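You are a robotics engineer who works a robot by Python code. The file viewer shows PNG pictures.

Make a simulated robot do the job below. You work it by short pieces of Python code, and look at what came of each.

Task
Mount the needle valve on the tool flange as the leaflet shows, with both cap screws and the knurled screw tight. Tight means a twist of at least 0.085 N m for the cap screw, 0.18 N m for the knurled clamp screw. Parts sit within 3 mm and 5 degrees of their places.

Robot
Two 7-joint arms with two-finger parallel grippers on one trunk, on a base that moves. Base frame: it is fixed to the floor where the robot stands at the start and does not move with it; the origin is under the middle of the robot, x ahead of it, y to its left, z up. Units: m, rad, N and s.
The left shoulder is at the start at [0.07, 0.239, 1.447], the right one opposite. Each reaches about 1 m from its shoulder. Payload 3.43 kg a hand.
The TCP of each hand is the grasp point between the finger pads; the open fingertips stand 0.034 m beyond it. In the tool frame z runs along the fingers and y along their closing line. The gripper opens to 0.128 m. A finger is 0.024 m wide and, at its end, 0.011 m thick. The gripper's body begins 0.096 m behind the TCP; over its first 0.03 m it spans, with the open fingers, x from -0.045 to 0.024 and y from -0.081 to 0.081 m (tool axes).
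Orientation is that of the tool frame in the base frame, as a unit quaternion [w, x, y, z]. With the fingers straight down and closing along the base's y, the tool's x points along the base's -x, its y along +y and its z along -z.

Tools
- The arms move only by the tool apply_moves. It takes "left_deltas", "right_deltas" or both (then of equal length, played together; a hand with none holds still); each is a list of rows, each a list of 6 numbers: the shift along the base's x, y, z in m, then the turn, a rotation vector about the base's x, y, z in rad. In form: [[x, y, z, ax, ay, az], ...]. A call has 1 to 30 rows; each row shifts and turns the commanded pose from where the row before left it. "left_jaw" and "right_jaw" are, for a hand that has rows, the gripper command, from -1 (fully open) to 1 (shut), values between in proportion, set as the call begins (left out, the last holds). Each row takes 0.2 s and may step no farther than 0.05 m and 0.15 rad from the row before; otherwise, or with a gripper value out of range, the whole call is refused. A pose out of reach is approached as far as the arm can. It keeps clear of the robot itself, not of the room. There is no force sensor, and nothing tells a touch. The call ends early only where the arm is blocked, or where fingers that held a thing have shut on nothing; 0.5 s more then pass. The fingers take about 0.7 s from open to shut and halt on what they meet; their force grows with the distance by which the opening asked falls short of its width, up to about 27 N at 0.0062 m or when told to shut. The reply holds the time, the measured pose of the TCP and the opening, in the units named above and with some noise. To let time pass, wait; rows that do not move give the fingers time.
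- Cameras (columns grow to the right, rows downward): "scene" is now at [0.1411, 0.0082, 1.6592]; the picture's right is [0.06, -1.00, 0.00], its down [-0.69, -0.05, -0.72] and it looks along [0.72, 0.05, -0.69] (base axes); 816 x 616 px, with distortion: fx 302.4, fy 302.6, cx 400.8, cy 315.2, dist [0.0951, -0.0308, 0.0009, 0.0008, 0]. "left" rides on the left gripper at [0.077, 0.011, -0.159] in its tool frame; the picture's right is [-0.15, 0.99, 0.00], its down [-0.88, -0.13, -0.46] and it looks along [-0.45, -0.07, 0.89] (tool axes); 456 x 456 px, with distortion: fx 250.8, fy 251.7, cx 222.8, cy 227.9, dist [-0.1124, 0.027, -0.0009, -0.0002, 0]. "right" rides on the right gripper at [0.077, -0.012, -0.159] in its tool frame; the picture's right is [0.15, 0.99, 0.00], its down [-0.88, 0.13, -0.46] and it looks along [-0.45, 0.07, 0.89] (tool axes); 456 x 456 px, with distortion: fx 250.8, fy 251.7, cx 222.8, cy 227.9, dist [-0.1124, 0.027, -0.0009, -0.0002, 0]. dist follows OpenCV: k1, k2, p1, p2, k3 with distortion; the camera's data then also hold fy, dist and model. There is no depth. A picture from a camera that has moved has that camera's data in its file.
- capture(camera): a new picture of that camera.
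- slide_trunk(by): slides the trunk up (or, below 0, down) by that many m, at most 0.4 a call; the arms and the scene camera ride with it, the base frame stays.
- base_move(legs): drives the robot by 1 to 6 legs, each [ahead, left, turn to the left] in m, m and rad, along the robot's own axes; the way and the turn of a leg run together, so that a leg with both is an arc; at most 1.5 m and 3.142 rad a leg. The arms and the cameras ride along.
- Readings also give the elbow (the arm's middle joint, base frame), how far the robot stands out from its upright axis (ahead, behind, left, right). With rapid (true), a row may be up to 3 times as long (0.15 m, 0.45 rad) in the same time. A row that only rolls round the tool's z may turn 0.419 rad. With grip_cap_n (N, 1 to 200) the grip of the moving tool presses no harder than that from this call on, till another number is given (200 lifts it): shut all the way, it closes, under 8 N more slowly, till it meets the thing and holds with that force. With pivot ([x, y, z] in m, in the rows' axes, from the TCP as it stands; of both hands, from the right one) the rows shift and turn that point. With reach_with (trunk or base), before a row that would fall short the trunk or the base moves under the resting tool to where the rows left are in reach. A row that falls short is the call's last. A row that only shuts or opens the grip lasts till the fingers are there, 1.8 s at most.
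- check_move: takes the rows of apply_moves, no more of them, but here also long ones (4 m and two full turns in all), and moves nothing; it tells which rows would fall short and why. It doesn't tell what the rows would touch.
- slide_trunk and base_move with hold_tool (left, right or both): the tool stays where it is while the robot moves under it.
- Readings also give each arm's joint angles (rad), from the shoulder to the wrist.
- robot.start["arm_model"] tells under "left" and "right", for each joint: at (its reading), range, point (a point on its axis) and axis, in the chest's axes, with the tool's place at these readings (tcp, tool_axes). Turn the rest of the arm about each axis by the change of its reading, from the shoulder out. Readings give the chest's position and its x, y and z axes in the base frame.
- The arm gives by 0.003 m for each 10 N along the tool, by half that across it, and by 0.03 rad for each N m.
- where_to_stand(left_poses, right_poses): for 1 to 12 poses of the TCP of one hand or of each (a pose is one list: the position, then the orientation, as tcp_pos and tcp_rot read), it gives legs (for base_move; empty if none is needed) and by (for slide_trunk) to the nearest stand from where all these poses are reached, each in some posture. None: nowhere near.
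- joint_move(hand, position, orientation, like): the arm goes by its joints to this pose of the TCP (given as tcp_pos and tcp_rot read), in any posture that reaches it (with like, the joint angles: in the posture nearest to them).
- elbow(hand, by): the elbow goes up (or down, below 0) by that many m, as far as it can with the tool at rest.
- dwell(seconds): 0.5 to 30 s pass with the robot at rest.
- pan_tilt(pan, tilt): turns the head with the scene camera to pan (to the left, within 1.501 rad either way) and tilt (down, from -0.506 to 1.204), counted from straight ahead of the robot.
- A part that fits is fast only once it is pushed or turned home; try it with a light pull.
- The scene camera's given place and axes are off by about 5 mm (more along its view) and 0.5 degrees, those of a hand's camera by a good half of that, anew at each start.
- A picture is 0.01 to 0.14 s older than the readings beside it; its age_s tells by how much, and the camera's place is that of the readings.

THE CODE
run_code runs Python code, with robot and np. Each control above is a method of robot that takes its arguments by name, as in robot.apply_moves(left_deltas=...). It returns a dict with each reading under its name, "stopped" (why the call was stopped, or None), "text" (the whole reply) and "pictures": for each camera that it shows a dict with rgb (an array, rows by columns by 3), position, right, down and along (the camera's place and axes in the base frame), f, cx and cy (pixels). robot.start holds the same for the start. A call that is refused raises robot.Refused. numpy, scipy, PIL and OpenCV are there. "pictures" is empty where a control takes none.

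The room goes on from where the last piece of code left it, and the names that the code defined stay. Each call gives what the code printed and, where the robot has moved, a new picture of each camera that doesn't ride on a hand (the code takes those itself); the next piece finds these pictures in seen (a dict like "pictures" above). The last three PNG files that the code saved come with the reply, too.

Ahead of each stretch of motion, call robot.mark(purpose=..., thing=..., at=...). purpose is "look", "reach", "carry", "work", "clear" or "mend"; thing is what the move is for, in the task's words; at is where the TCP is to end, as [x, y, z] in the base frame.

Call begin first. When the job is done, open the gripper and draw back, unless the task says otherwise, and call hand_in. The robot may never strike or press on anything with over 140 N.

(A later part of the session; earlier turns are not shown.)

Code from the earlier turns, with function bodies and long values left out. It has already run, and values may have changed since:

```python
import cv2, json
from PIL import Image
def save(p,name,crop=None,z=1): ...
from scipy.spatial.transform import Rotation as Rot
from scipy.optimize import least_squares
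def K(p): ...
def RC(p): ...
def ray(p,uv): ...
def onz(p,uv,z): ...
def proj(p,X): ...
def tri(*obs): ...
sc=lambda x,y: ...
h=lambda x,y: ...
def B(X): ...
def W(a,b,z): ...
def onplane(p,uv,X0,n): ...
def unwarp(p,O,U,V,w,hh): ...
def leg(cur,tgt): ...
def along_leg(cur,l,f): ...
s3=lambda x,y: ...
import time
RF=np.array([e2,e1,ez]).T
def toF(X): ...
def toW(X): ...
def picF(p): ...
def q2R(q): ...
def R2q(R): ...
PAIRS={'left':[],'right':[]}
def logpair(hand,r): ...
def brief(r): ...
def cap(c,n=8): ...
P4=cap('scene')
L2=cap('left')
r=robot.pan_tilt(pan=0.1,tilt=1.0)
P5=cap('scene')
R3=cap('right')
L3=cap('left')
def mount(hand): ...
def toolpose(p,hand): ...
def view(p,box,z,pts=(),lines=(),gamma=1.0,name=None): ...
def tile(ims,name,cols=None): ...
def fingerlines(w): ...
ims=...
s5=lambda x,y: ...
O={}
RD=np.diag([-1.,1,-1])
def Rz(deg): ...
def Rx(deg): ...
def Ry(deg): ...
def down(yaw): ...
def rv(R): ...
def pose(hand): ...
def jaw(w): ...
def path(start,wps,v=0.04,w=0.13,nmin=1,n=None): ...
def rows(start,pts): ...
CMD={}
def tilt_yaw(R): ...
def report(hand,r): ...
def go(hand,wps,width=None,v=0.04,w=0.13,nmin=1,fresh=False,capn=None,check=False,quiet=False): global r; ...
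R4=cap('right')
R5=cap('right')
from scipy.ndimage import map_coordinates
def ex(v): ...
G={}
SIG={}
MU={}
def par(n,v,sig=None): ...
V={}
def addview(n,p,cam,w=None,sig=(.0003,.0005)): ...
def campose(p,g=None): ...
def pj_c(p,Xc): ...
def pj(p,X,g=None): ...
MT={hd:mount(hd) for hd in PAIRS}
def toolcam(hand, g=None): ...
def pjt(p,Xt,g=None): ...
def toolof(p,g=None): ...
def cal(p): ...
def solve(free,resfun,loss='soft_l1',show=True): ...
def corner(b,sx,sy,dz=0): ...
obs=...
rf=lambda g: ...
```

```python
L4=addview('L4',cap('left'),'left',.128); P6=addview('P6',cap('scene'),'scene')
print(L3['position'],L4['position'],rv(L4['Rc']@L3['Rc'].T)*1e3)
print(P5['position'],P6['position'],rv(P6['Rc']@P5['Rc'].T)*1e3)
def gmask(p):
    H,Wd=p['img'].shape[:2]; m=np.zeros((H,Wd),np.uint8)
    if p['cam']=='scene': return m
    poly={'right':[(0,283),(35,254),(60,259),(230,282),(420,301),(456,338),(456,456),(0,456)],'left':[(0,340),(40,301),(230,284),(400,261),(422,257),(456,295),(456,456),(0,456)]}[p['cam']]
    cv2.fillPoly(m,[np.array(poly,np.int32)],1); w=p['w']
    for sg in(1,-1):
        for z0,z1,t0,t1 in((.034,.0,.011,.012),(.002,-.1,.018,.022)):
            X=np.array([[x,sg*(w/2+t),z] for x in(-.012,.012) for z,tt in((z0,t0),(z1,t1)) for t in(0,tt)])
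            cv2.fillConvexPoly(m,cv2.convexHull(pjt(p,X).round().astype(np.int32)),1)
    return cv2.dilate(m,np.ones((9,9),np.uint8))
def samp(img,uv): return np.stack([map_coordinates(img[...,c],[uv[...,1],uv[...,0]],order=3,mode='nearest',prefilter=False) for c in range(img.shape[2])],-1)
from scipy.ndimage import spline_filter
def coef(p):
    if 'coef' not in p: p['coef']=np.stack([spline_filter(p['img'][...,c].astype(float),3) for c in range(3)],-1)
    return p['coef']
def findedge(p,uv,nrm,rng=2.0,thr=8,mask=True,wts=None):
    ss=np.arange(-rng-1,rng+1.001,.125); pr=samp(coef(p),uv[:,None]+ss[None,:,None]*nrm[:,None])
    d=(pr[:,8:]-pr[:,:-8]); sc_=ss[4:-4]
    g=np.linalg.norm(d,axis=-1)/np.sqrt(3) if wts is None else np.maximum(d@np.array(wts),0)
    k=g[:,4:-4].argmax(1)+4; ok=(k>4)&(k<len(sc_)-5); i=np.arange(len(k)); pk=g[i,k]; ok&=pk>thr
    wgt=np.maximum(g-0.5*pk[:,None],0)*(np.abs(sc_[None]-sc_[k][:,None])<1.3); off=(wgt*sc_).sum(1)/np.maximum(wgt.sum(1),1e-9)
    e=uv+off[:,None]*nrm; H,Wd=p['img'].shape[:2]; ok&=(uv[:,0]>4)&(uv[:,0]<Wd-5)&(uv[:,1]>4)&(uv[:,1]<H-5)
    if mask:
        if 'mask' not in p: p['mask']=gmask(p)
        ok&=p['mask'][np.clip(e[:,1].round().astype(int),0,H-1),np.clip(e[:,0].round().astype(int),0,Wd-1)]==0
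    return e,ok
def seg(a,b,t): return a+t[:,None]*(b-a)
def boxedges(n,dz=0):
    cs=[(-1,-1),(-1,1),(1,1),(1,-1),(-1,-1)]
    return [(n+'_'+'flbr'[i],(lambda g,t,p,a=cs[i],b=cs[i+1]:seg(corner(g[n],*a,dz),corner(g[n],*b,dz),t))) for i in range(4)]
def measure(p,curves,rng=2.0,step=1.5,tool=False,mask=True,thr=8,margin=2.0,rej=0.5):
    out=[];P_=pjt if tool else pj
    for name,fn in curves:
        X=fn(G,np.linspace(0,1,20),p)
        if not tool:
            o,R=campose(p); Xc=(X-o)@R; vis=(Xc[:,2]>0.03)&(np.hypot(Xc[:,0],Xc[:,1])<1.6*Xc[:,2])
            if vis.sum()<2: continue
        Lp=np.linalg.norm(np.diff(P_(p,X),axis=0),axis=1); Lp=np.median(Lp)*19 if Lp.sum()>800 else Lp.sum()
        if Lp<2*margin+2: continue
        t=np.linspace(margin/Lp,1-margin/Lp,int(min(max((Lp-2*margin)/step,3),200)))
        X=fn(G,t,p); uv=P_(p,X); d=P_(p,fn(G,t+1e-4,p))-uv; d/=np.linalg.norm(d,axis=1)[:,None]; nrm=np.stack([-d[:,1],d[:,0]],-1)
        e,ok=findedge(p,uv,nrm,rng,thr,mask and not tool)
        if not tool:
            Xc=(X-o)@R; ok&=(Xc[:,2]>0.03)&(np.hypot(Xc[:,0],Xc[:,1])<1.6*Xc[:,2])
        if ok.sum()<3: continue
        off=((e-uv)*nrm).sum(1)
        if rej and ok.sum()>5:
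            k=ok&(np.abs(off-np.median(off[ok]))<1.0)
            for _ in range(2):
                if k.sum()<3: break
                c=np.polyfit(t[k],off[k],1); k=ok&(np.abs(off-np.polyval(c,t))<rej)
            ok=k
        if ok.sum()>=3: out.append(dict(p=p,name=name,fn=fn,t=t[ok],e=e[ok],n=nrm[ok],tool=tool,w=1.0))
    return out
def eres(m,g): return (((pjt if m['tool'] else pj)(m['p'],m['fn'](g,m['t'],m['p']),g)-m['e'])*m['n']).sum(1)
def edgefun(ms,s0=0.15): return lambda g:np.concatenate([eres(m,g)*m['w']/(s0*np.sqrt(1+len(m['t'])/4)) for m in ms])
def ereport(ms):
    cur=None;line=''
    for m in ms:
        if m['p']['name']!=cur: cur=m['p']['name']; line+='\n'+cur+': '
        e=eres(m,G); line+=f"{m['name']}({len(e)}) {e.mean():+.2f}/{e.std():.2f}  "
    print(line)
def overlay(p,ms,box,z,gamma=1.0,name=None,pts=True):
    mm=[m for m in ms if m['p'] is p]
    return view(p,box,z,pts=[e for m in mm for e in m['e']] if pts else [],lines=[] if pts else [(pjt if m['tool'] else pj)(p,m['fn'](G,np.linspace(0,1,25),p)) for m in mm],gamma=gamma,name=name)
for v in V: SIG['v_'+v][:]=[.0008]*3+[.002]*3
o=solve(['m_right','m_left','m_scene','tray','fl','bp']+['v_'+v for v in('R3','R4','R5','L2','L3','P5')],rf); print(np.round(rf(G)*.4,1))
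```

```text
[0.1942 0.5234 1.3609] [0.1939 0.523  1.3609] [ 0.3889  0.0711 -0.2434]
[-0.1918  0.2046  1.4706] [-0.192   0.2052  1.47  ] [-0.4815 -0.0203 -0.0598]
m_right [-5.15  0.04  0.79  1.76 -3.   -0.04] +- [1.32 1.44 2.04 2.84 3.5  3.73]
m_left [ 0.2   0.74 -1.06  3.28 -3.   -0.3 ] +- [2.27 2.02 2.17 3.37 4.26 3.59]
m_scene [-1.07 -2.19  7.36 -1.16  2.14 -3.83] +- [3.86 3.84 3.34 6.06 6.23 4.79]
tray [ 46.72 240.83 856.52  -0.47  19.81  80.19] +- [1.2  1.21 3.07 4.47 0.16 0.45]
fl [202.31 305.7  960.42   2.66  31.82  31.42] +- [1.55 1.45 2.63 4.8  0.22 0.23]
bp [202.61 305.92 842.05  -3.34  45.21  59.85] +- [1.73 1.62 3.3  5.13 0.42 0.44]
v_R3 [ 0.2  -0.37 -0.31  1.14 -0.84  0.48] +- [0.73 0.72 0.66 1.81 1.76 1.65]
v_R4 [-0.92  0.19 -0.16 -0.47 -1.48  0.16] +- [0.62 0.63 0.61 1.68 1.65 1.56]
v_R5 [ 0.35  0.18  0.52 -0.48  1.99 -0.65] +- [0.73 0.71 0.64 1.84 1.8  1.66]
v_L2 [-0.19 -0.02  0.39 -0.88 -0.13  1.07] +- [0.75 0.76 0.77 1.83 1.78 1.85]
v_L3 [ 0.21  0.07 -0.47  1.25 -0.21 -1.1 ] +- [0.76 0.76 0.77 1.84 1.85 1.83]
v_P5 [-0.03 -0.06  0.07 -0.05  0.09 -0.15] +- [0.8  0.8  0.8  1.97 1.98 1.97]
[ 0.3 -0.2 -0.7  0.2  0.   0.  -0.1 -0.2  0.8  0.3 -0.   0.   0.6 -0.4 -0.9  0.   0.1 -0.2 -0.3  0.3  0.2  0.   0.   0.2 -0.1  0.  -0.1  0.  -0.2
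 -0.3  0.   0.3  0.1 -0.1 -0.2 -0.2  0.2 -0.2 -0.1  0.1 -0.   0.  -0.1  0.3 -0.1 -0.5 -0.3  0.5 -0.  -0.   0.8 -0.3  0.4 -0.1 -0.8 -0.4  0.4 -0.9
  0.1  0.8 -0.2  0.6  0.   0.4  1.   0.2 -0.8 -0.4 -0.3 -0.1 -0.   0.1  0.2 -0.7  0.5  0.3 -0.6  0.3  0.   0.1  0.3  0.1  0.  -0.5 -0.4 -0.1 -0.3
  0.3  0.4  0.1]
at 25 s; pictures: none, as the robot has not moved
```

```python
par('bench',[0,0,.835,0],[.02,.02,.02,.02]); par('kn',[.047,.185,.908,.0125],[.02,.02,.02,.01])
par('fin',[.012,.034,0.],[.0003,.0005,.0005])
def circ(c,r_,t,a0=0,a1=2*np.pi): a=a0+t*(a1-a0); return np.stack([c[0]+r_*np.cos(a),c[1]+r_*np.sin(a),np.full(len(t),c[2])],-1)
def benchedges():
    return [('bf',lambda g,t,p:seg(np.array([g['bench'][0],0.01,g['bench'][2]]),np.array([g['bench'][0]-g['bench'][3]*.7,.7,g['bench'][2]]),t)),
            ('br',lambda g,t,p:seg(np.array([0.01,g['bench'][1],g['bench'][2]]),np.array([.42,g['bench'][1]+g['bench'][3]*.42,g['bench'][2]]),t))]
def fingeredges():
    L=[]
    for sg in(1,-1):
        L.append((f'ftip{sg}',lambda g,t,p,sg=sg:seg(np.array([.008,sg*(p['w']/2+g['fin'][2]),g['fin'][1]]),np.array([-.011,sg*(p['w']/2+g['fin'][2]),g['fin'][1]]),t)))
        L.append((f'ffar{sg}',lambda g,t,p,sg=sg:seg(np.array([-g['fin'][0],sg*(p['w']/2+g['fin'][2]),.03]),np.array([-g['fin'][0],sg*(p['w']/2+g['fin'][2]),-.032]),t)))
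    return L
CUR=boxedges('tray')+boxedges('fl')+boxedges('bp')+benchedges()
RV=['R1','R3','R4','R5']
for it in range(3):
    ms=[]
    for v in RV:
        ms+=measure(V[v],CUR,rng=2.0 if it==0 else 1.2)
        if v!='R1': ms+=measure(V[v],fingeredges(),tool=True,rng=2.5 if it==0 else 1.2)
    o=solve(['m_right','tray','fl','bp','bench','fin']+['v_'+v for v in RV],edgefun(ms),show=it==2)
ereport(ms)
overlay(R3,ms,(130,0,456,300),3.5,name='a.png');overlay(R4,ms,(130,40,400,300),4,name='b.png');overlay(R5,ms,(20,30,300,300),4,name='c.png')
```

```text
m_right [-6.83  1.51  1.73 -1.81  9.23 -8.95] +- [0.21 0.42 0.5  1.44 1.   0.89]
tray [ 46.81 242.52 854.38  13.32  20.39  81.12] +- [0.6  0.68 1.29 1.66 0.07 0.25]
fl [201.94 308.8  961.24  11.06  32.17  32.37] +- [0.76 0.84 1.16 2.39 0.13 0.15]
bp [202.66 310.67 837.88  13.19  46.9   62.52] +- [0.82 0.9  1.49 1.99 0.17 0.23]
bench [  4.69   0.38 833.79  13.44] +- [0.67 0.67 1.33 1.5 ]
fin [11.76 33.97 -0.05] +- [0.29 0.49 0.04]
v_R1 [-0.05  0.32 -0.65 -0.16 -1.59 -1.64] +- [0.7  0.7  0.75 1.33 1.25 1.2 ]
v_R3 [ 1.63 -0.21  0.29  3.45 -2.13  0.14] +- [0.54 0.54 0.47 1.29 1.19 1.13]
v_R4 [-0.35 -0.19  0.05  1.17 -2.04 -0.03] +- [0.48 0.5  0.47 1.22 1.1  1.08]
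v_R5 [-0.31 -1.15 -0.34 -1.47  1.69  0.19] +- [0.53 0.5  0.54 1.4  1.28 1.15]

R1: tray_f(16) +0.01/0.12  tray_l(3) +0.10/0.07  tray_b(5) +0.16/0.07  tray_r(5) +0.24/0.32  bp_f(5) +0.41/0.03  bp_b(14) +0.18/0.22  bp_r(16) +0.01/0.08  bf(155) -0.02/0.12  br(41) +0.12/0.11  
R3: tray_f(64) -0.00/0.09  tray_l(19) +0.12/0.06  tray_b(72) -0.03/0.11  tray_r(8) +0.11/0.18  fl_f(29) +0.07/0.11  fl_l(24) -0.00/0.10  fl_b(21) +0.08/0.10  fl_r(29) -0.01/0.08  bp_f(45) -0.12/0.13  bp_l(10) +0.30/0.32  bp_b(15) -0.42/0.16  bp_r(36) +0.20/0.09  bf(99) -0.17/0.18  br(114) -0.08/0.18  ftip1(11) -0.23/0.12  ffar1(29) -0.18/0.14  ftip-1(11) -0.09/0.08  ffar-1(29) +0.16/0.11  
R4: tray_f(75) +0.02/0.10  tray_l(17) -0.01/0.07  tray_b(77) +0.01/0.08  tray_r(21) -0.09/0.06  fl_f(30) +0.02/0.07  fl_r(30) -0.00/0.07  bp_f(32) -0.11/0.05  bp_l(9) -0.02/0.26  bp_b(27) +0.01/0.08  bp_r(36) +0.09/0.09  bf(175) +0.08/0.19  br(64) +0.00/0.12  ftip1(11) +0.03/0.15  ffar1(26) +0.01/0.13  ftip-1(11) -0.39/0.17  ffar-1(25) -0.45/0.28  
R5: tray_f(86) -0.02/0.11  tray_l(7) -0.16/0.07  tray_b(96) -0.02/0.10  tray_r(24) -0.04/0.10  fl_f(34) -0.07/0.08  fl_b(22) -0.07/0.08  fl_r(42) +0.01/0.12  bp_f(48) +0.08/0.08  bp_l(20) -0.20/0.16  bp_b(27) +0.24/0.08  bp_r(44) -0.21/0.12  bf(64) +0.12/0.19  ftip1(11) +0.06/0.14  ffar1(26) +0.25/0.13  ftip-1(11) +0.33/0.21  ffar-1(24) +0.44/0.16
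at 25 s; pictures: a.png, b.png, c.png
```

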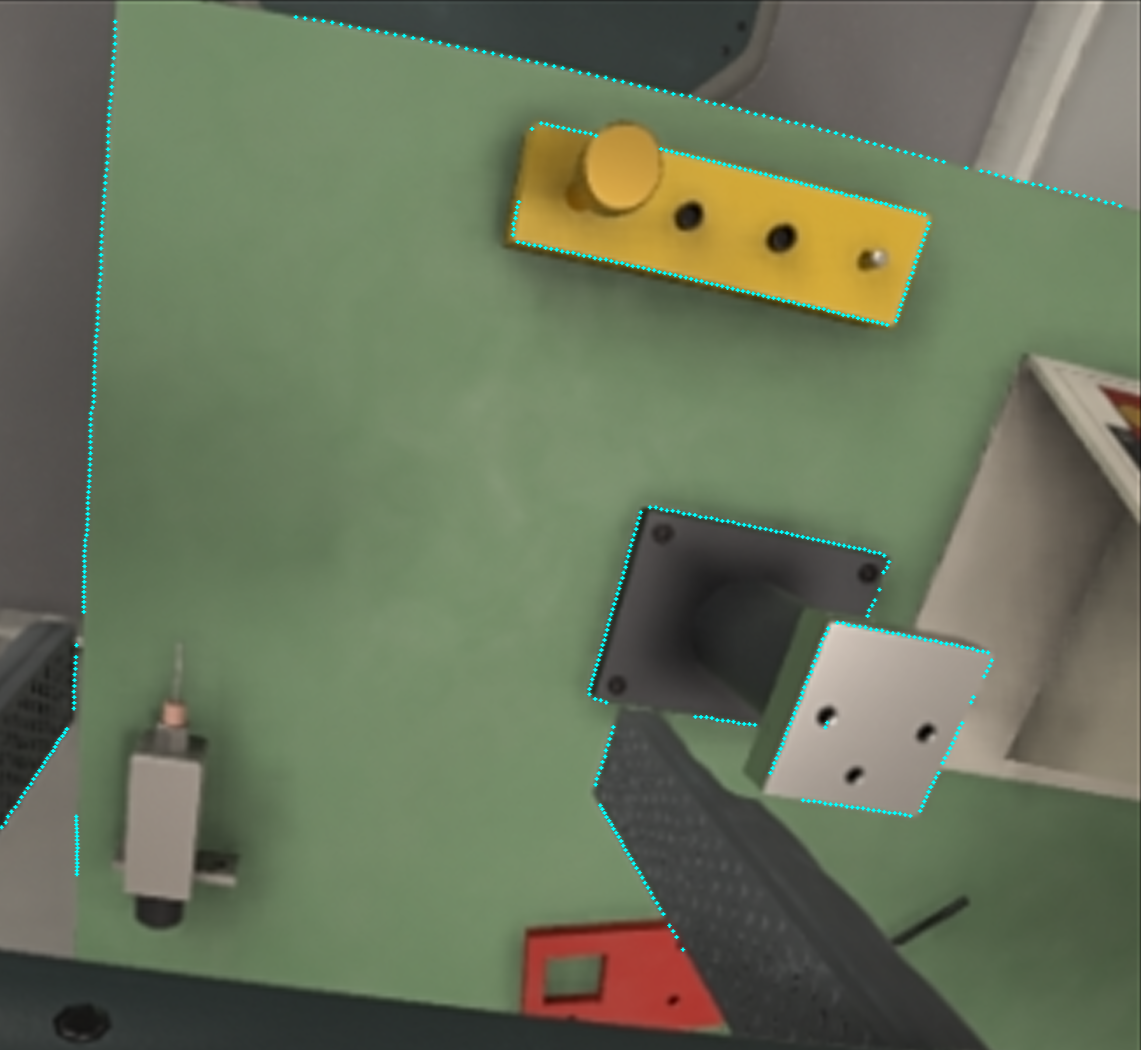

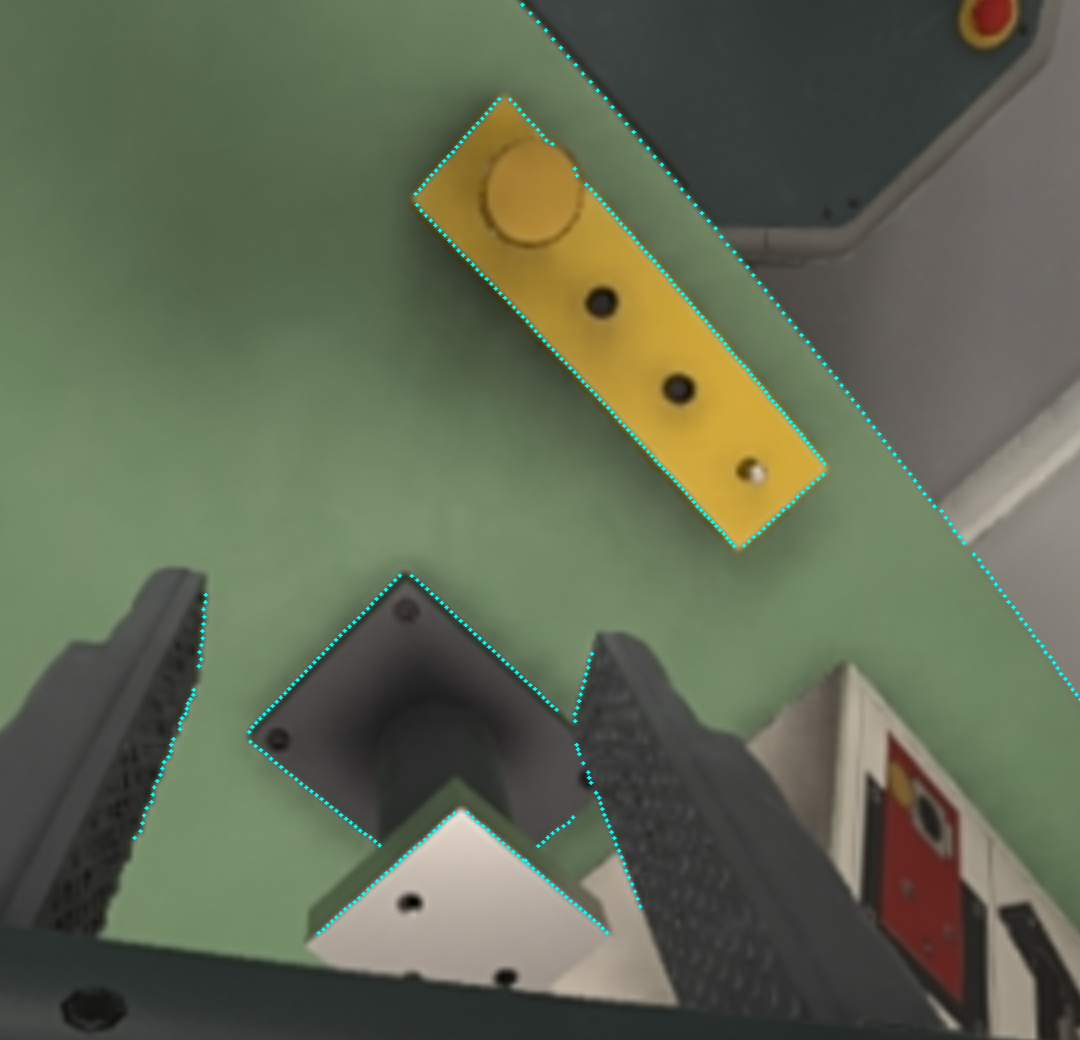

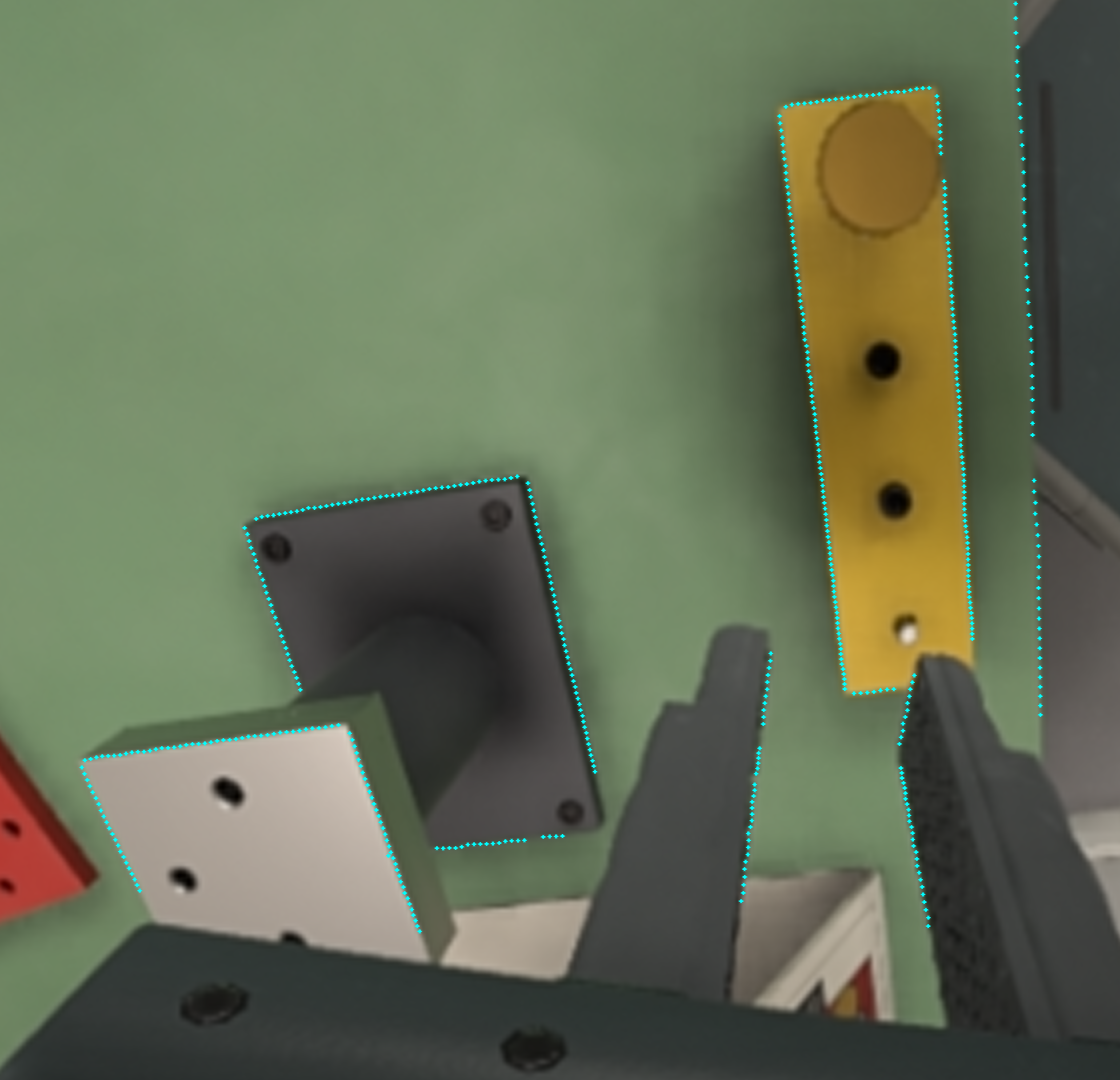

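```python
NV={'right':5,'left':4,'scene':6}
def shot(c,n=8):
    NV[c]+=1; nm={'right':'R','left':'L','scene':'P'}[c]+str(NV[c])
    p=addview(nm,cap(c,n),c,None if c=='scene' else r[c+'_gripper_width'],sig=(.0006,.0015)); globals()[nm]=p
    if c!='scene': par('w_'+nm,[0.],.0003); p['cmd']=CMD.get(c)
    print('shot',nm); return p
for v in V:
    if V[v]['cam']!='scene': par('w_'+v,[0.],.0003)
go('right',[([0.048,0.305,0.925],down(90))],width=0.022); shot('right')
save(R6,'a.png',z=2); view(R6,(190,130,270,220),12,name='b.png',gamma=.8);
```

```text
right t=26.2 stop=None T=[0.0456 0.3041 0.9263] err_mm=[-2.4  -0.86  1.33] rot_mrad=[-0.6  2.3 -4.6] w=0.0216 q=[1.822, -0.169, -2.121, 2.03, 1.541, -0.932, 0.576] elb=[0.16 0.06 1.36]
shot R6
at 26 s; pictures: scene, a.png, b.png
```

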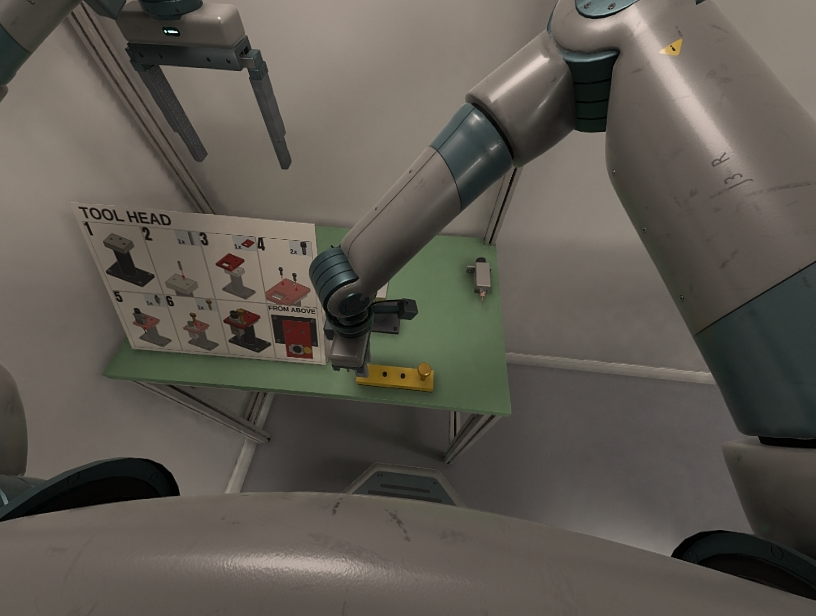

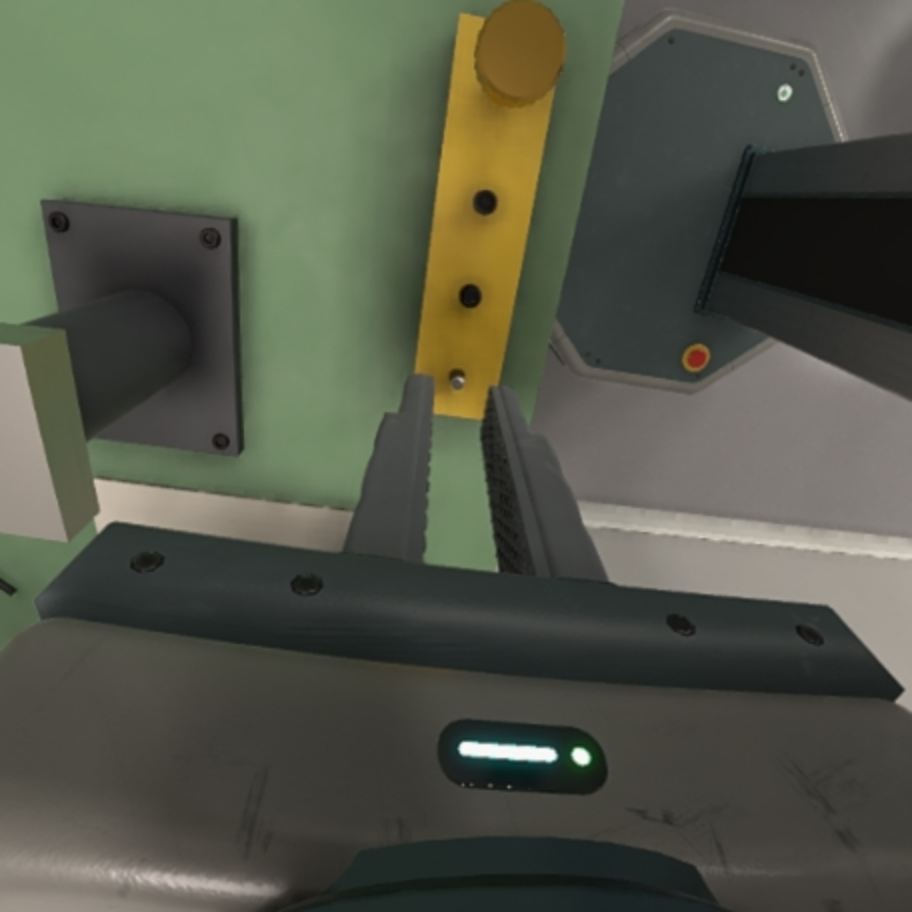

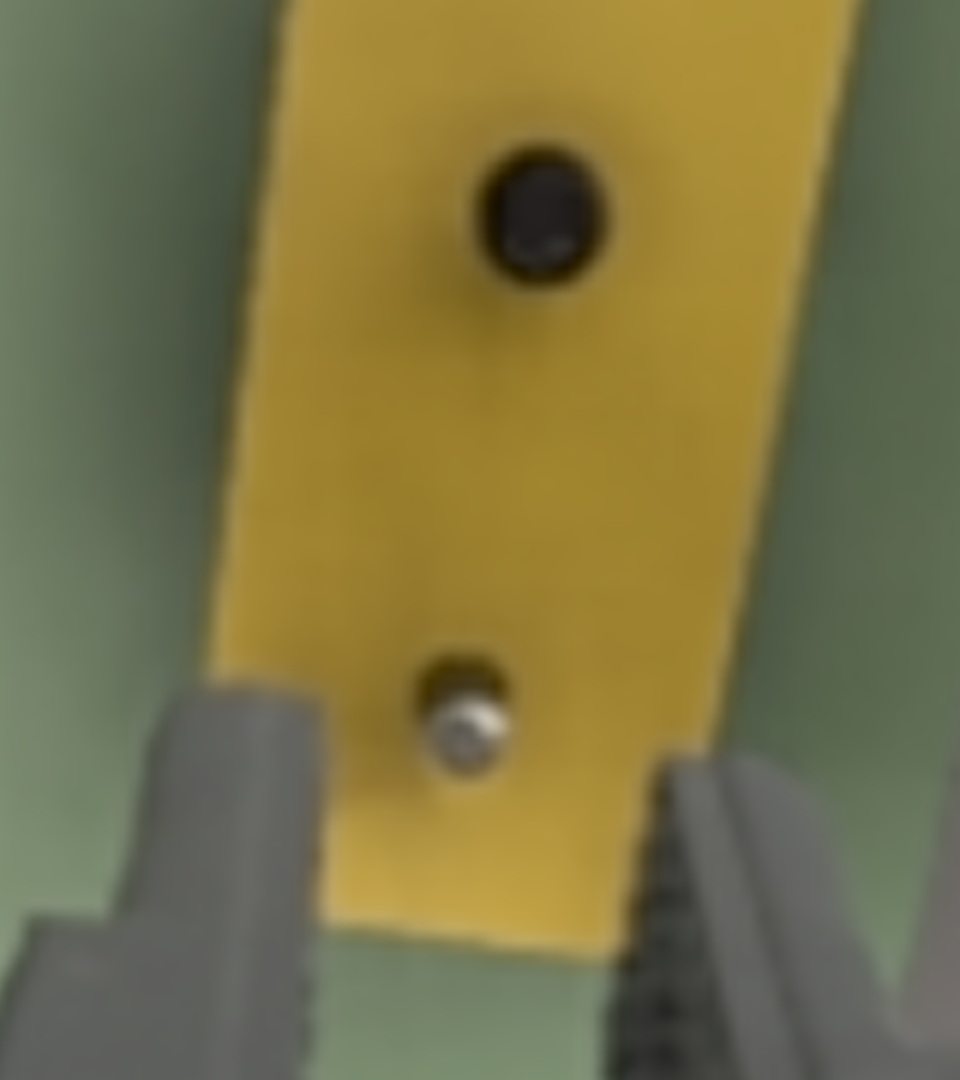

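```python
def ca(p):
    im=cv2.GaussianBlur(p['img'],(0,0),1.0); g=im[...,1]; gy,gx=np.gradient(g); Y,X=np.mgrid[:g.shape[0],:g.shape[1]]
    rad=gx*(X-p['cx'])+gy*(Y-p['cy']); b=cv2.GaussianBlur(im,(0,0),3); sat=np.ptp(b,axis=2)/(b.mean(2)+5); k=cv2.erode((sat<.2).astype(np.uint8),np.ones((7,7)))>0
    o=[]
    for c in(0,2):
        d=(im[...,c]-b[...,c]); A=np.stack([(g-b[...,1])[k],rad[k]],-1); o.append(np.linalg.lstsq(A,d[k],rcond=None)[0][1])
    return o
print([np.round(ca(p),5) for p in (R3,R5,R6,L3,P5)])
par('th',[.008,.016],.01)
def sil_box(n,zb):
    cs=[(-1,-1),(-1,1),(1,1),(1,-1),(-1,-1)]; L=[]
    for i in range(4):
        def fn(g,t,p,a=cs[i],b=cs[i+1]):
            A,B_=corner(g[n],*a),corner(g[n],*b); mid=(A+B_)/2
            if (p['position']-mid)[:2]@(mid-g[n][:3])[:2]>0: A[2]=B_[2]=zb(g)
            return seg(A,B_,t)
        L.append((n+'_'+'flbr'[i]+'s',fn))
    return L
def facing(n,i,p):
    cs=[(-1,-1),(-1,1),(1,1),(1,-1),(-1,-1)]; mid=(corner(G[n],*cs[i])+corner(G[n],*cs[i+1]))/2; u=(mid-G[n][:3])[:2]; d=p['position']-mid
    return d[:2]@u/np.linalg.norm(u)/d[2]
def cyl(name,f):  # f(g)->(top centre, radius, height); silhouette arcs
    def top(g,t,p):
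        c,r_,hh=f(g); a=np.arctan2(*(c-p['position'])[1::-1]); return circ(c,r_,t,a-np.pi/2,a+np.pi/2)
    def bot(g,t,p):
        c,r_,hh=f(g); a=np.arctan2(*(c-p['position'])[1::-1]); return circ(c-[0,0,hh],r_,t,a+np.pi/2,a+1.5*np.pi)
    return [(name+'T',top),(name+'B',bot)]
par('s1',[.0468,.2645],.01);par('s2',[.0468,.2255],.01);par('sh',[.00425,.005],[.001,.002])
SCR=[c for n in('s1','s2') for c in cyl(n,lambda g,n=n:(np.r_[g[n],g['tray'][2]+g['sh'][1]],g['sh'][0],g['sh'][1]))]
def fingeredges():
    L=[];hw=lambda g,p:(p['w']+g['w_'+p['name']][0])/2+g['fin'][2]
    for sg in(1,-1):
        L.append((f'ftip{sg}',lambda g,t,p,sg=sg:seg(np.array([.008,sg*hw(g,p),g['fin'][1]]),np.array([-.011,sg*hw(g,p),g['fin'][1]]),t)))
        L.append((f'ffar{sg}',lambda g,t,p,sg=sg:seg(np.array([-g['fin'][0],sg*hw(g,p),.03]),np.array([-g['fin'][0],sg*hw(g,p),-.032]),t)))
    return L
def scene_curves(p):
    cu=[c for i,c in enumerate(boxedges('tray')) if not 0<facing('tray',i,p)<0.25]
    cu+=[c for i,c in enumerate(boxedges('fl')) if not 0<facing('fl',i,p)<0.2]
    cu+=sil_box('bp',lambda g:g['bench'][2])
    be=benchedges()
    if p['position'][0]>0: cu.append(be[0])
    if p['position'][1]>0: cu.append(be[1])
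    return cu
G['bp'][:]=[.2025,.309,.842,.008,.045,.06]
RV=['R3','R4','R5','R6','L2','L3','P5']
for v in V: SIG['v_'+v][:]=[.0006]*3+[.0015]*3
bad={('L3','fl_l'),('L3','bp_rs'),('L3','bp_ls'),('R3','fl_l'),('R5','fl_l'),('R4','fl_l'),('R4','bp_ls'),('R6','fl_l'),('R3','bp_ls')}
t0=time.time()
for it in range(3):
    ms=[]
    for v in RV:
        ms+=measure(V[v],scene_curves(V[v]),rng=2.0 if it==0 else 1.2)
        if v[0]=='R': ms+=measure(V[v],SCR,rng=2.0 if it==0 else 1.2,margin=.5,step=1)
        if v in('R3','R4','R5','R6','L3'): ms+=[m for m in measure(V[v],fingeredges(),tool=True,rng=2.5 if it==0 else 1.2) if V[v]['w']>.05 or not m['name'].endswith('-1')]
    ms=[m for m in ms if (m['p']['name'],m['name']) not in bad and len(m['t'])>5]
    o=solve(['m_right','m_left','m_scene','tray','fl','bp','bench','fin','s1','s2','sh']+['v_'+v for v in RV]+['w_'+v for v in RV if v[0]!='P'],edgefun(ms),show=it==2)
ereport(ms); print(time.time()-t0)
```

```text
[array([-0.0001, -0.0001]), array([-0.0001, -0.    ]), array([0.0001, 0.    ]), array([0., 0.]), array([-0.,  0.])]
m_right [-5.79  1.71  0.98 -0.85  4.68 -5.11] +- [0.22 0.38 0.73 1.11 1.06 0.86]
m_left [-1.99  1.08 -4.79  5.58  7.64 -1.8 ] +- [0.33 0.42 0.73 1.42 1.47 0.94]
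m_scene [ 2.97 -1.05  4.12 -0.1  -6.59 -3.54] +- [1.42 1.39 1.16 2.34 2.39 2.07]
tray [ 46.4  243.16 855.74   8.58  20.34  80.9 ] +- [0.4  0.39 0.99 1.35 0.05 0.15]
fl [201.77 308.6  962.01   7.99  32.11  32.14] +- [0.39 0.4  0.89 1.99 0.07 0.11]
bp [201.31 309.34 843.57   8.57  45.29  60.85] +- [0.44 0.45 1.08 1.48 0.12 0.12]
bench [  3.87   2.07 837.24   8.83] +- [0.54 0.62 1.07 1.27]
fin [11.93 34.12  0.36] +- [0.26 0.49 0.13]
s1 [ 46.23 265.35] +- [0.4  0.39]
s2 [ 46.52 226.98] +- [0.4  0.38]
sh [4.69 4.82] +- [0.04 0.37]
v_R3 [ 0.98 -0.94  0.13  2.88  1.08 -0.21] +- [0.43 0.41 0.36 1.08 0.99 0.84]
v_R4 [-0.02  0.43  0.18  2.34 -0.77  0.29] +- [0.34 0.37 0.32 1.02 0.86 0.79]
v_R5 [-0.49 -0.29  0.17 -1.62  3.39  0.57] +- [0.35 0.35 0.31 1.03 0.93 0.79]
v_R6 [ 0.   -0.1   0.76 -1.65 -3.15 -0.42] +- [0.37 0.4  0.35 1.16 0.95 0.83]
v_L2 [ 1.23 -0.43 -1.97 -2.41 -2.28 -2.76] +- [0.5  0.48 0.49 1.11 1.07 1.11]
v_L3 [-2.4   1.37  0.74  2.46 -0.11 -3.08] +- [0.53 0.46 0.5  1.14 1.13 1.18]
v_P5 [ 0.04 -0.02  0.02 -0.   -0.15 -0.08] +- [0.6  0.6  0.6  1.48 1.48 1.48]
w_R3 [-0.47] +- [0.23]
w_R4 [-0.14] +- [0.16]
w_R5 [0.03] +- [0.19]
w_R6 [0.18] +- [0.2]
w_L2 [0.] +- [0.3]
w_L3 [0.46] +- [0.27]

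R3: tray_f(64) +0.04/0.12  tray_l(19) +0.03/0.06  fl_b(21) -0.00/0.10  fl_r(29) +0.04/0.08  bp_fs(44) +0.20/0.10  bp_bs(15) +0.15/0.11  bp_rs(34) +0.07/0.08  bf(99) -0.17/0.23  br(115) -0.08/0.16  s1T(10) -0.02/0.07  s1B(10) +0.09/0.05  s2T(10) +0.01/0.05  s2B(10) +0.11/0.05  ftip1(11) +0.02/0.10  ffar1(30) -0.09/0.16  ftip-1(11) -0.03/0.11  ffar-1(28) +0.01/0.11  
R4: tray_f(75) +0.04/0.10  tray_l(17) -0.02/0.08  tray_r(21) -0.02/0.06  fl_f(30) +0.04/0.08  fl_r(29) -0.07/0.08  bp_fs(32) +0.01/0.06  bp_bs(26) +0.26/0.10  bp_rs(34) +0.18/0.07  bf(172) +0.09/0.19  br(63) +0.13/0.13  s1T(10) +0.13/0.06  s1B(10) -0.02/0.08  s2T(10) +0.06/0.05  s2B(10) +0.08/0.08  ftip1(11) +0.02/0.09  ffar1(25) +0.01/0.14  ftip-1(11) +0.06/0.17  ffar-1(26) -0.00/0.25  
R5: tray_f(87) -0.06/0.12  tray_l(7) -0.13/0.07  tray_b(96) +0.02/0.11  tray_r(24) -0.06/0.10  fl_f(34) +0.02/0.09  fl_b(21) -0.05/0.07  fl_r(42) -0.03/0.11  bp_fs(48) +0.04/0.08  bp_ls(20) -0.02/0.16  bp_bs(28) +0.20/0.13  bp_rs(43) -0.03/0.10  bf(64) +0.20/0.20  s1T(11) +0.11/0.08  s1B(11) -0.03/0.13  s2T(12) +0.08/0.11  s2B(12) +0.12/0.07  ftip1(11) -0.13/0.13  ffar1(26) +0.11/0.12  
R6: tray_f(100) -0.04/0.13  tray_l(8) -0.07/0.12  tray_b(111) -0.05/0.17  tray_r(9) +0.08/0.14  fl_f(51) +0.02/0.09  bp_fs(75) -0.29/0.12  bp_ls(45) +0.06/0.17  bp_bs(38) -0.21/0.10  bp_rs(54) -0.09/0.14  bf(36) +0.01/0.15  s1T(15) -0.13/0.07  s1B(15) -0.03/0.07  s2T(17) -0.15/0.07  s2B(17) -0.14/0.12  ftip1(11) -0.12/0.11  ffar1(26) +0.12/0.19  
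L2: tray_b(41) +0.17/0.14  fl_f(18) -0.12/0.12  fl_l(15) -0.02/0.08  fl_r(13) +0.16/0.08  bp_fs(31) +0.13/0.12  bp_ls(18) -0.06/0.15  bp_bs(29) -0.18/0.25  bp_rs(17) -0.04/0.15  br(32) +0.16/0.09  
L3: tray_f(52) +0.07/0.26  tray_l(14) +0.30/0.22  tray_b(51) -0.02/0.21  fl_f(23) -0.11/0.19  fl_b(16) -0.00/0.13  bp_fs(23) +0.05/0.15  bp_bs(31) -0.24/0.35  bf(65) -0.16/0.33  br(42) -0.28/0.16  ftip1(11) -0.10/0.06  ffar1(28) +0.12/0.20  ftip-1(11) -0.15/0.12  ffar-1(29) +0.09/0.12  
P5: tray_f(49) -0.04/0.13  tray_l(9) -0.09/0.13  tray_b(39) -0.00/0.17  tray_r(9) -0.07/0.11  fl_f(18) +0.08/0.13  fl_l(13) +0.02/0.13  fl_b(17) +0.15/0.10  bp_fs(31) +0.12/0.12  bp_ls(17) -0.03/0.19  bp_bs(10) +0.02/0.17  bp_rs(18) -0.04/0.12  br(41) -0.01/0.13  
7.72661566734314
at 26 s; pictures: none, as the robot has not moved
```

```python
for v in V: SIG['v_'+v][:]=[.001]*3+[.005]*3
def allms(RV,rng=1.2):
    ms=[]
    for v in RV:
        ms+=measure(V[v],scene_curves(V[v]),rng=rng)
        if v[0]=='R': ms+=measure(V[v],SCR,rng=rng,margin=.5,step=1)
        if v in('R3','R4','R5','R6','L3'): ms+=[m for m in measure(V[v],fingeredges(),tool=True,rng=1.2) if V[v]['w']>.05 or not m['name'].endswith('-1')]
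    return [m for m in ms if (m['p']['name'],m['name']) not in bad and len(m['t'])>5]
for it in range(2):
    ms=allms(RV)
    o=solve(['m_right','m_left','m_scene','tray','fl','bp','bench','fin','s1','s2','sh']+['v_'+v for v in RV]+['w_'+v for v in RV if v[0]!='P'],edgefun(ms),show=it==1)
ereport(ms)
def around(p,X,hw,z,lines=(),gamma=1.):
    u,v=pj(p,X)[0]; u=int(round(u));v=int(round(v)); print(p['name'],'origin',u-hw,v-hw,end='; ')
    return view(p,(u-hw,v-hw,u+hw,v+hw),z,lines=[pj(p,l) for l in lines],gamma=gamma)
tt=np.linspace(0,1,25)
def loc(b,x,y,z=0): c,s_=np.cos(b[3]),np.sin(b[3]); return np.array([b[0]+c*x-s_*y,b[1]+s_*x+c*y,b[2]+z])
pin=np.r_[2*G['s1']-G['s2'],G['tray'][2]]
tile([around(p,pin+[0,0,.004],10,16,[circ(pin,.003,tt),circ(pin+[0,0,.008],.003,tt)]) for p in(R3,R4,R5,R6,L2,L3,P5,P4)],'a.png',4)
hs=[loc(G['fl'],.02,0),loc(G['fl'],0,.02),loc(G['fl'],0,-.02)]
tile([around(p,G['fl'][:3],30,11,[circ(c,.003,tt) for c in hs]) for p in(R3,R4,R5,L3)],'b.png',2)
```

```text
m_right [-5.91  1.65  0.67 -1.95  5.14 -5.78] +- [0.27 0.45 0.79 1.84 1.27 0.98]
m_left [-1.66  0.67 -4.19  3.    6.44  0.77] +- [0.54 0.54 0.77 2.42 2.43 1.27]
m_scene [ 3.   -1.7   4.39 -1.47 -5.97 -5.16] +- [1.68 1.64 1.58 4.76 4.8  4.79]
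tray [ 45.52 242.98 856.85  11.26  20.28  80.67] +- [0.65 0.66 1.35 2.05 0.06 0.22]
fl [200.91 308.94 962.05  10.07  32.04  32.17] +- [0.66 0.64 1.15 2.61 0.1  0.13]
bp [199.91 309.48 844.27  10.25  45.17  60.75] +- [0.74 0.71 1.46 2.19 0.15 0.18]
bench [  3.62   2.19 837.95  11.81] +- [0.85 1.01 1.44 1.99]
fin [12.03 34.12  0.36] +- [0.28 0.49 0.13]
s1 [ 45.3 265.1] +- [0.65 0.64]
s2 [ 45.69 226.83] +- [0.65 0.64]
sh [4.68 4.78] +- [0.04 0.38]
v_R3 [ 1.17 -0.41  0.68  6.89  2.55 -1.46] +- [0.68 0.66 0.55 2.18 1.86 1.86]
v_R4 [ 0.    1.04  0.45  6.19  1.7  -0.51] +- [0.52 0.57 0.5  2.09 1.74 1.84]
v_R5 [-0.44 -0.35  0.05 -1.09  6.94 -0.18] +- [0.52 0.54 0.5  2.15 1.81 1.81]
v_R6 [ 0.86 -0.15  0.65 -1.84 -1.7  -1.69] +- [0.56 0.64 0.57 2.34 1.78 1.85]
v_L2 [ 2.08 -1.46 -2.5  -0.83 -3.26 -6.87] +- [0.81 0.78 0.76 2.42 2.33 2.13]
v_L3 [-3.73  2.22  1.11  9.51  1.51 -7.06] +- [0.87 0.77 0.76 2.46 2.41 2.36]
v_P5 [ 0.12 -0.07  0.07 -0.37 -1.49 -1.29] +- [0.98 0.98 0.99 4.49 4.49 4.49]
w_R3 [-0.3] +- [0.25]
w_R4 [-0.03] +- [0.17]
w_R5 [0.05] +- [0.19]
w_R6 [0.19] +- [0.21]
w_L2 [0.] +- [0.3]
w_L3 [0.15] +- [0.28]

R3: tray_f(64) +0.03/0.13  tray_l(19) +0.06/0.06  fl_b(21) -0.03/0.10  fl_r(29) +0.03/0.09  bp_fs(44) +0.21/0.10  bp_bs(15) +0.15/0.11  bp_rs(34) +0.11/0.08  bf(99) -0.14/0.21  br(115) -0.07/0.16  s1T(10) -0.02/0.07  s1B(10) +0.08/0.04  s2T(10) +0.02/0.05  s2B(10) +0.09/0.05  ftip1(11) +0.03/0.10  ffar1(31) -0.09/0.20  ftip-1(11) -0.06/0.12  ffar-1(28) +0.03/0.10  
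R4: tray_f(74) +0.04/0.10  tray_l(17) +0.01/0.08  tray_r(20) +0.03/0.06  fl_f(30) +0.05/0.08  fl_r(30) -0.10/0.08  bp_fs(32) +0.02/0.05  bp_bs(26) +0.22/0.10  bp_rs(34) +0.21/0.07  bf(172) +0.06/0.21  br(61) +0.14/0.12  s1T(10) +0.12/0.05  s1B(10) -0.02/0.07  s2T(10) +0.05/0.05  s2B(10) +0.08/0.08  ftip1(11) +0.02/0.07  ffar1(25) +0.02/0.14  ftip-1(11) +0.04/0.18  ffar-1(26) +0.00/0.25  
R5: tray_f(88) -0.06/0.13  tray_l(7) -0.08/0.07  tray_b(96) +0.04/0.10  tray_r(23) -0.02/0.10  fl_f(34) +0.00/0.09  fl_b(21) -0.03/0.07  fl_r(42) +0.01/0.11  bp_fs(48) +0.07/0.08  bp_ls(20) -0.04/0.18  bp_bs(28) +0.15/0.13  bp_rs(43) -0.09/0.11  bf(63) +0.20/0.19  s1T(11) +0.10/0.09  s1B(11) -0.01/0.12  s2T(12) +0.08/0.12  s2B(12) +0.12/0.07  ftip1(11) -0.12/0.13  ffar1(26) +0.10/0.12  
R6: tray_f(100) -0.03/0.13  tray_l(8) -0.10/0.12  tray_b(111) -0.07/0.17  tray_r(9) +0.02/0.13  fl_f(51) +0.01/0.10  bp_fs(75) -0.28/0.12  bp_ls(45) +0.06/0.16  bp_bs(39) -0.18/0.10  bp_rs(54) -0.07/0.13  bf(35) -0.04/0.14  s1T(15) -0.12/0.05  s1B(15) -0.04/0.07  s2T(17) -0.17/0.07  s2B(17) -0.11/0.12  ftip1(11) -0.12/0.11  ffar1(26) +0.12/0.19  
L2: tray_b(39) +0.12/0.12  fl_f(18) -0.05/0.12  fl_l(14) +0.01/0.08  fl_r(13) +0.11/0.07  bp_fs(31) +0.07/0.12  bp_ls(18) -0.03/0.16  bp_bs(29) -0.10/0.25  bp_rs(17) -0.05/0.15  br(33) +0.06/0.11  
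L3: tray_f(52) +0.07/0.23  tray_l(13) +0.20/0.13  tray_b(51) +0.03/0.18  fl_f(22) -0.11/0.19  fl_b(17) +0.00/0.13  bp_fs(23) +0.02/0.13  bp_bs(30) -0.24/0.36  bf(64) -0.10/0.26  br(43) -0.20/0.16  ftip1(11) -0.03/0.06  ffar1(28) +0.04/0.17  ftip-1(11) -0.04/0.10  ffar-1(29) +0.02/0.10  
P5: tray_f(49) -0.04/0.13  tray_l(9) -0.06/0.13  tray_b(39) -0.01/0.17  tray_r(9) -0.07/0.11  fl_f(18) +0.08/0.13  fl_l(13) -0.01/0.13  fl_b(17) +0.14/0.10  bp_fs(31) +0.11/0.11  bp_ls(17) -0.04/0.18  bp_bs(10) +0.04/0.16  bp_rs(18) -0.06/0.12  br(43) -0.02/0.13  
R3 origin 369 64; R4 origin 308 147; R5 origin 236 177; R6 origin 218 179; L2 origin 165 173; L3 origin 78 27; P5 origin 356 362; P4 origin 372 288; R3 origin 350 177; R4 origin 214 245; R5 origin 55 217; L3 origin 61 103;
at 26 s; pictures: a.png, b.png
```

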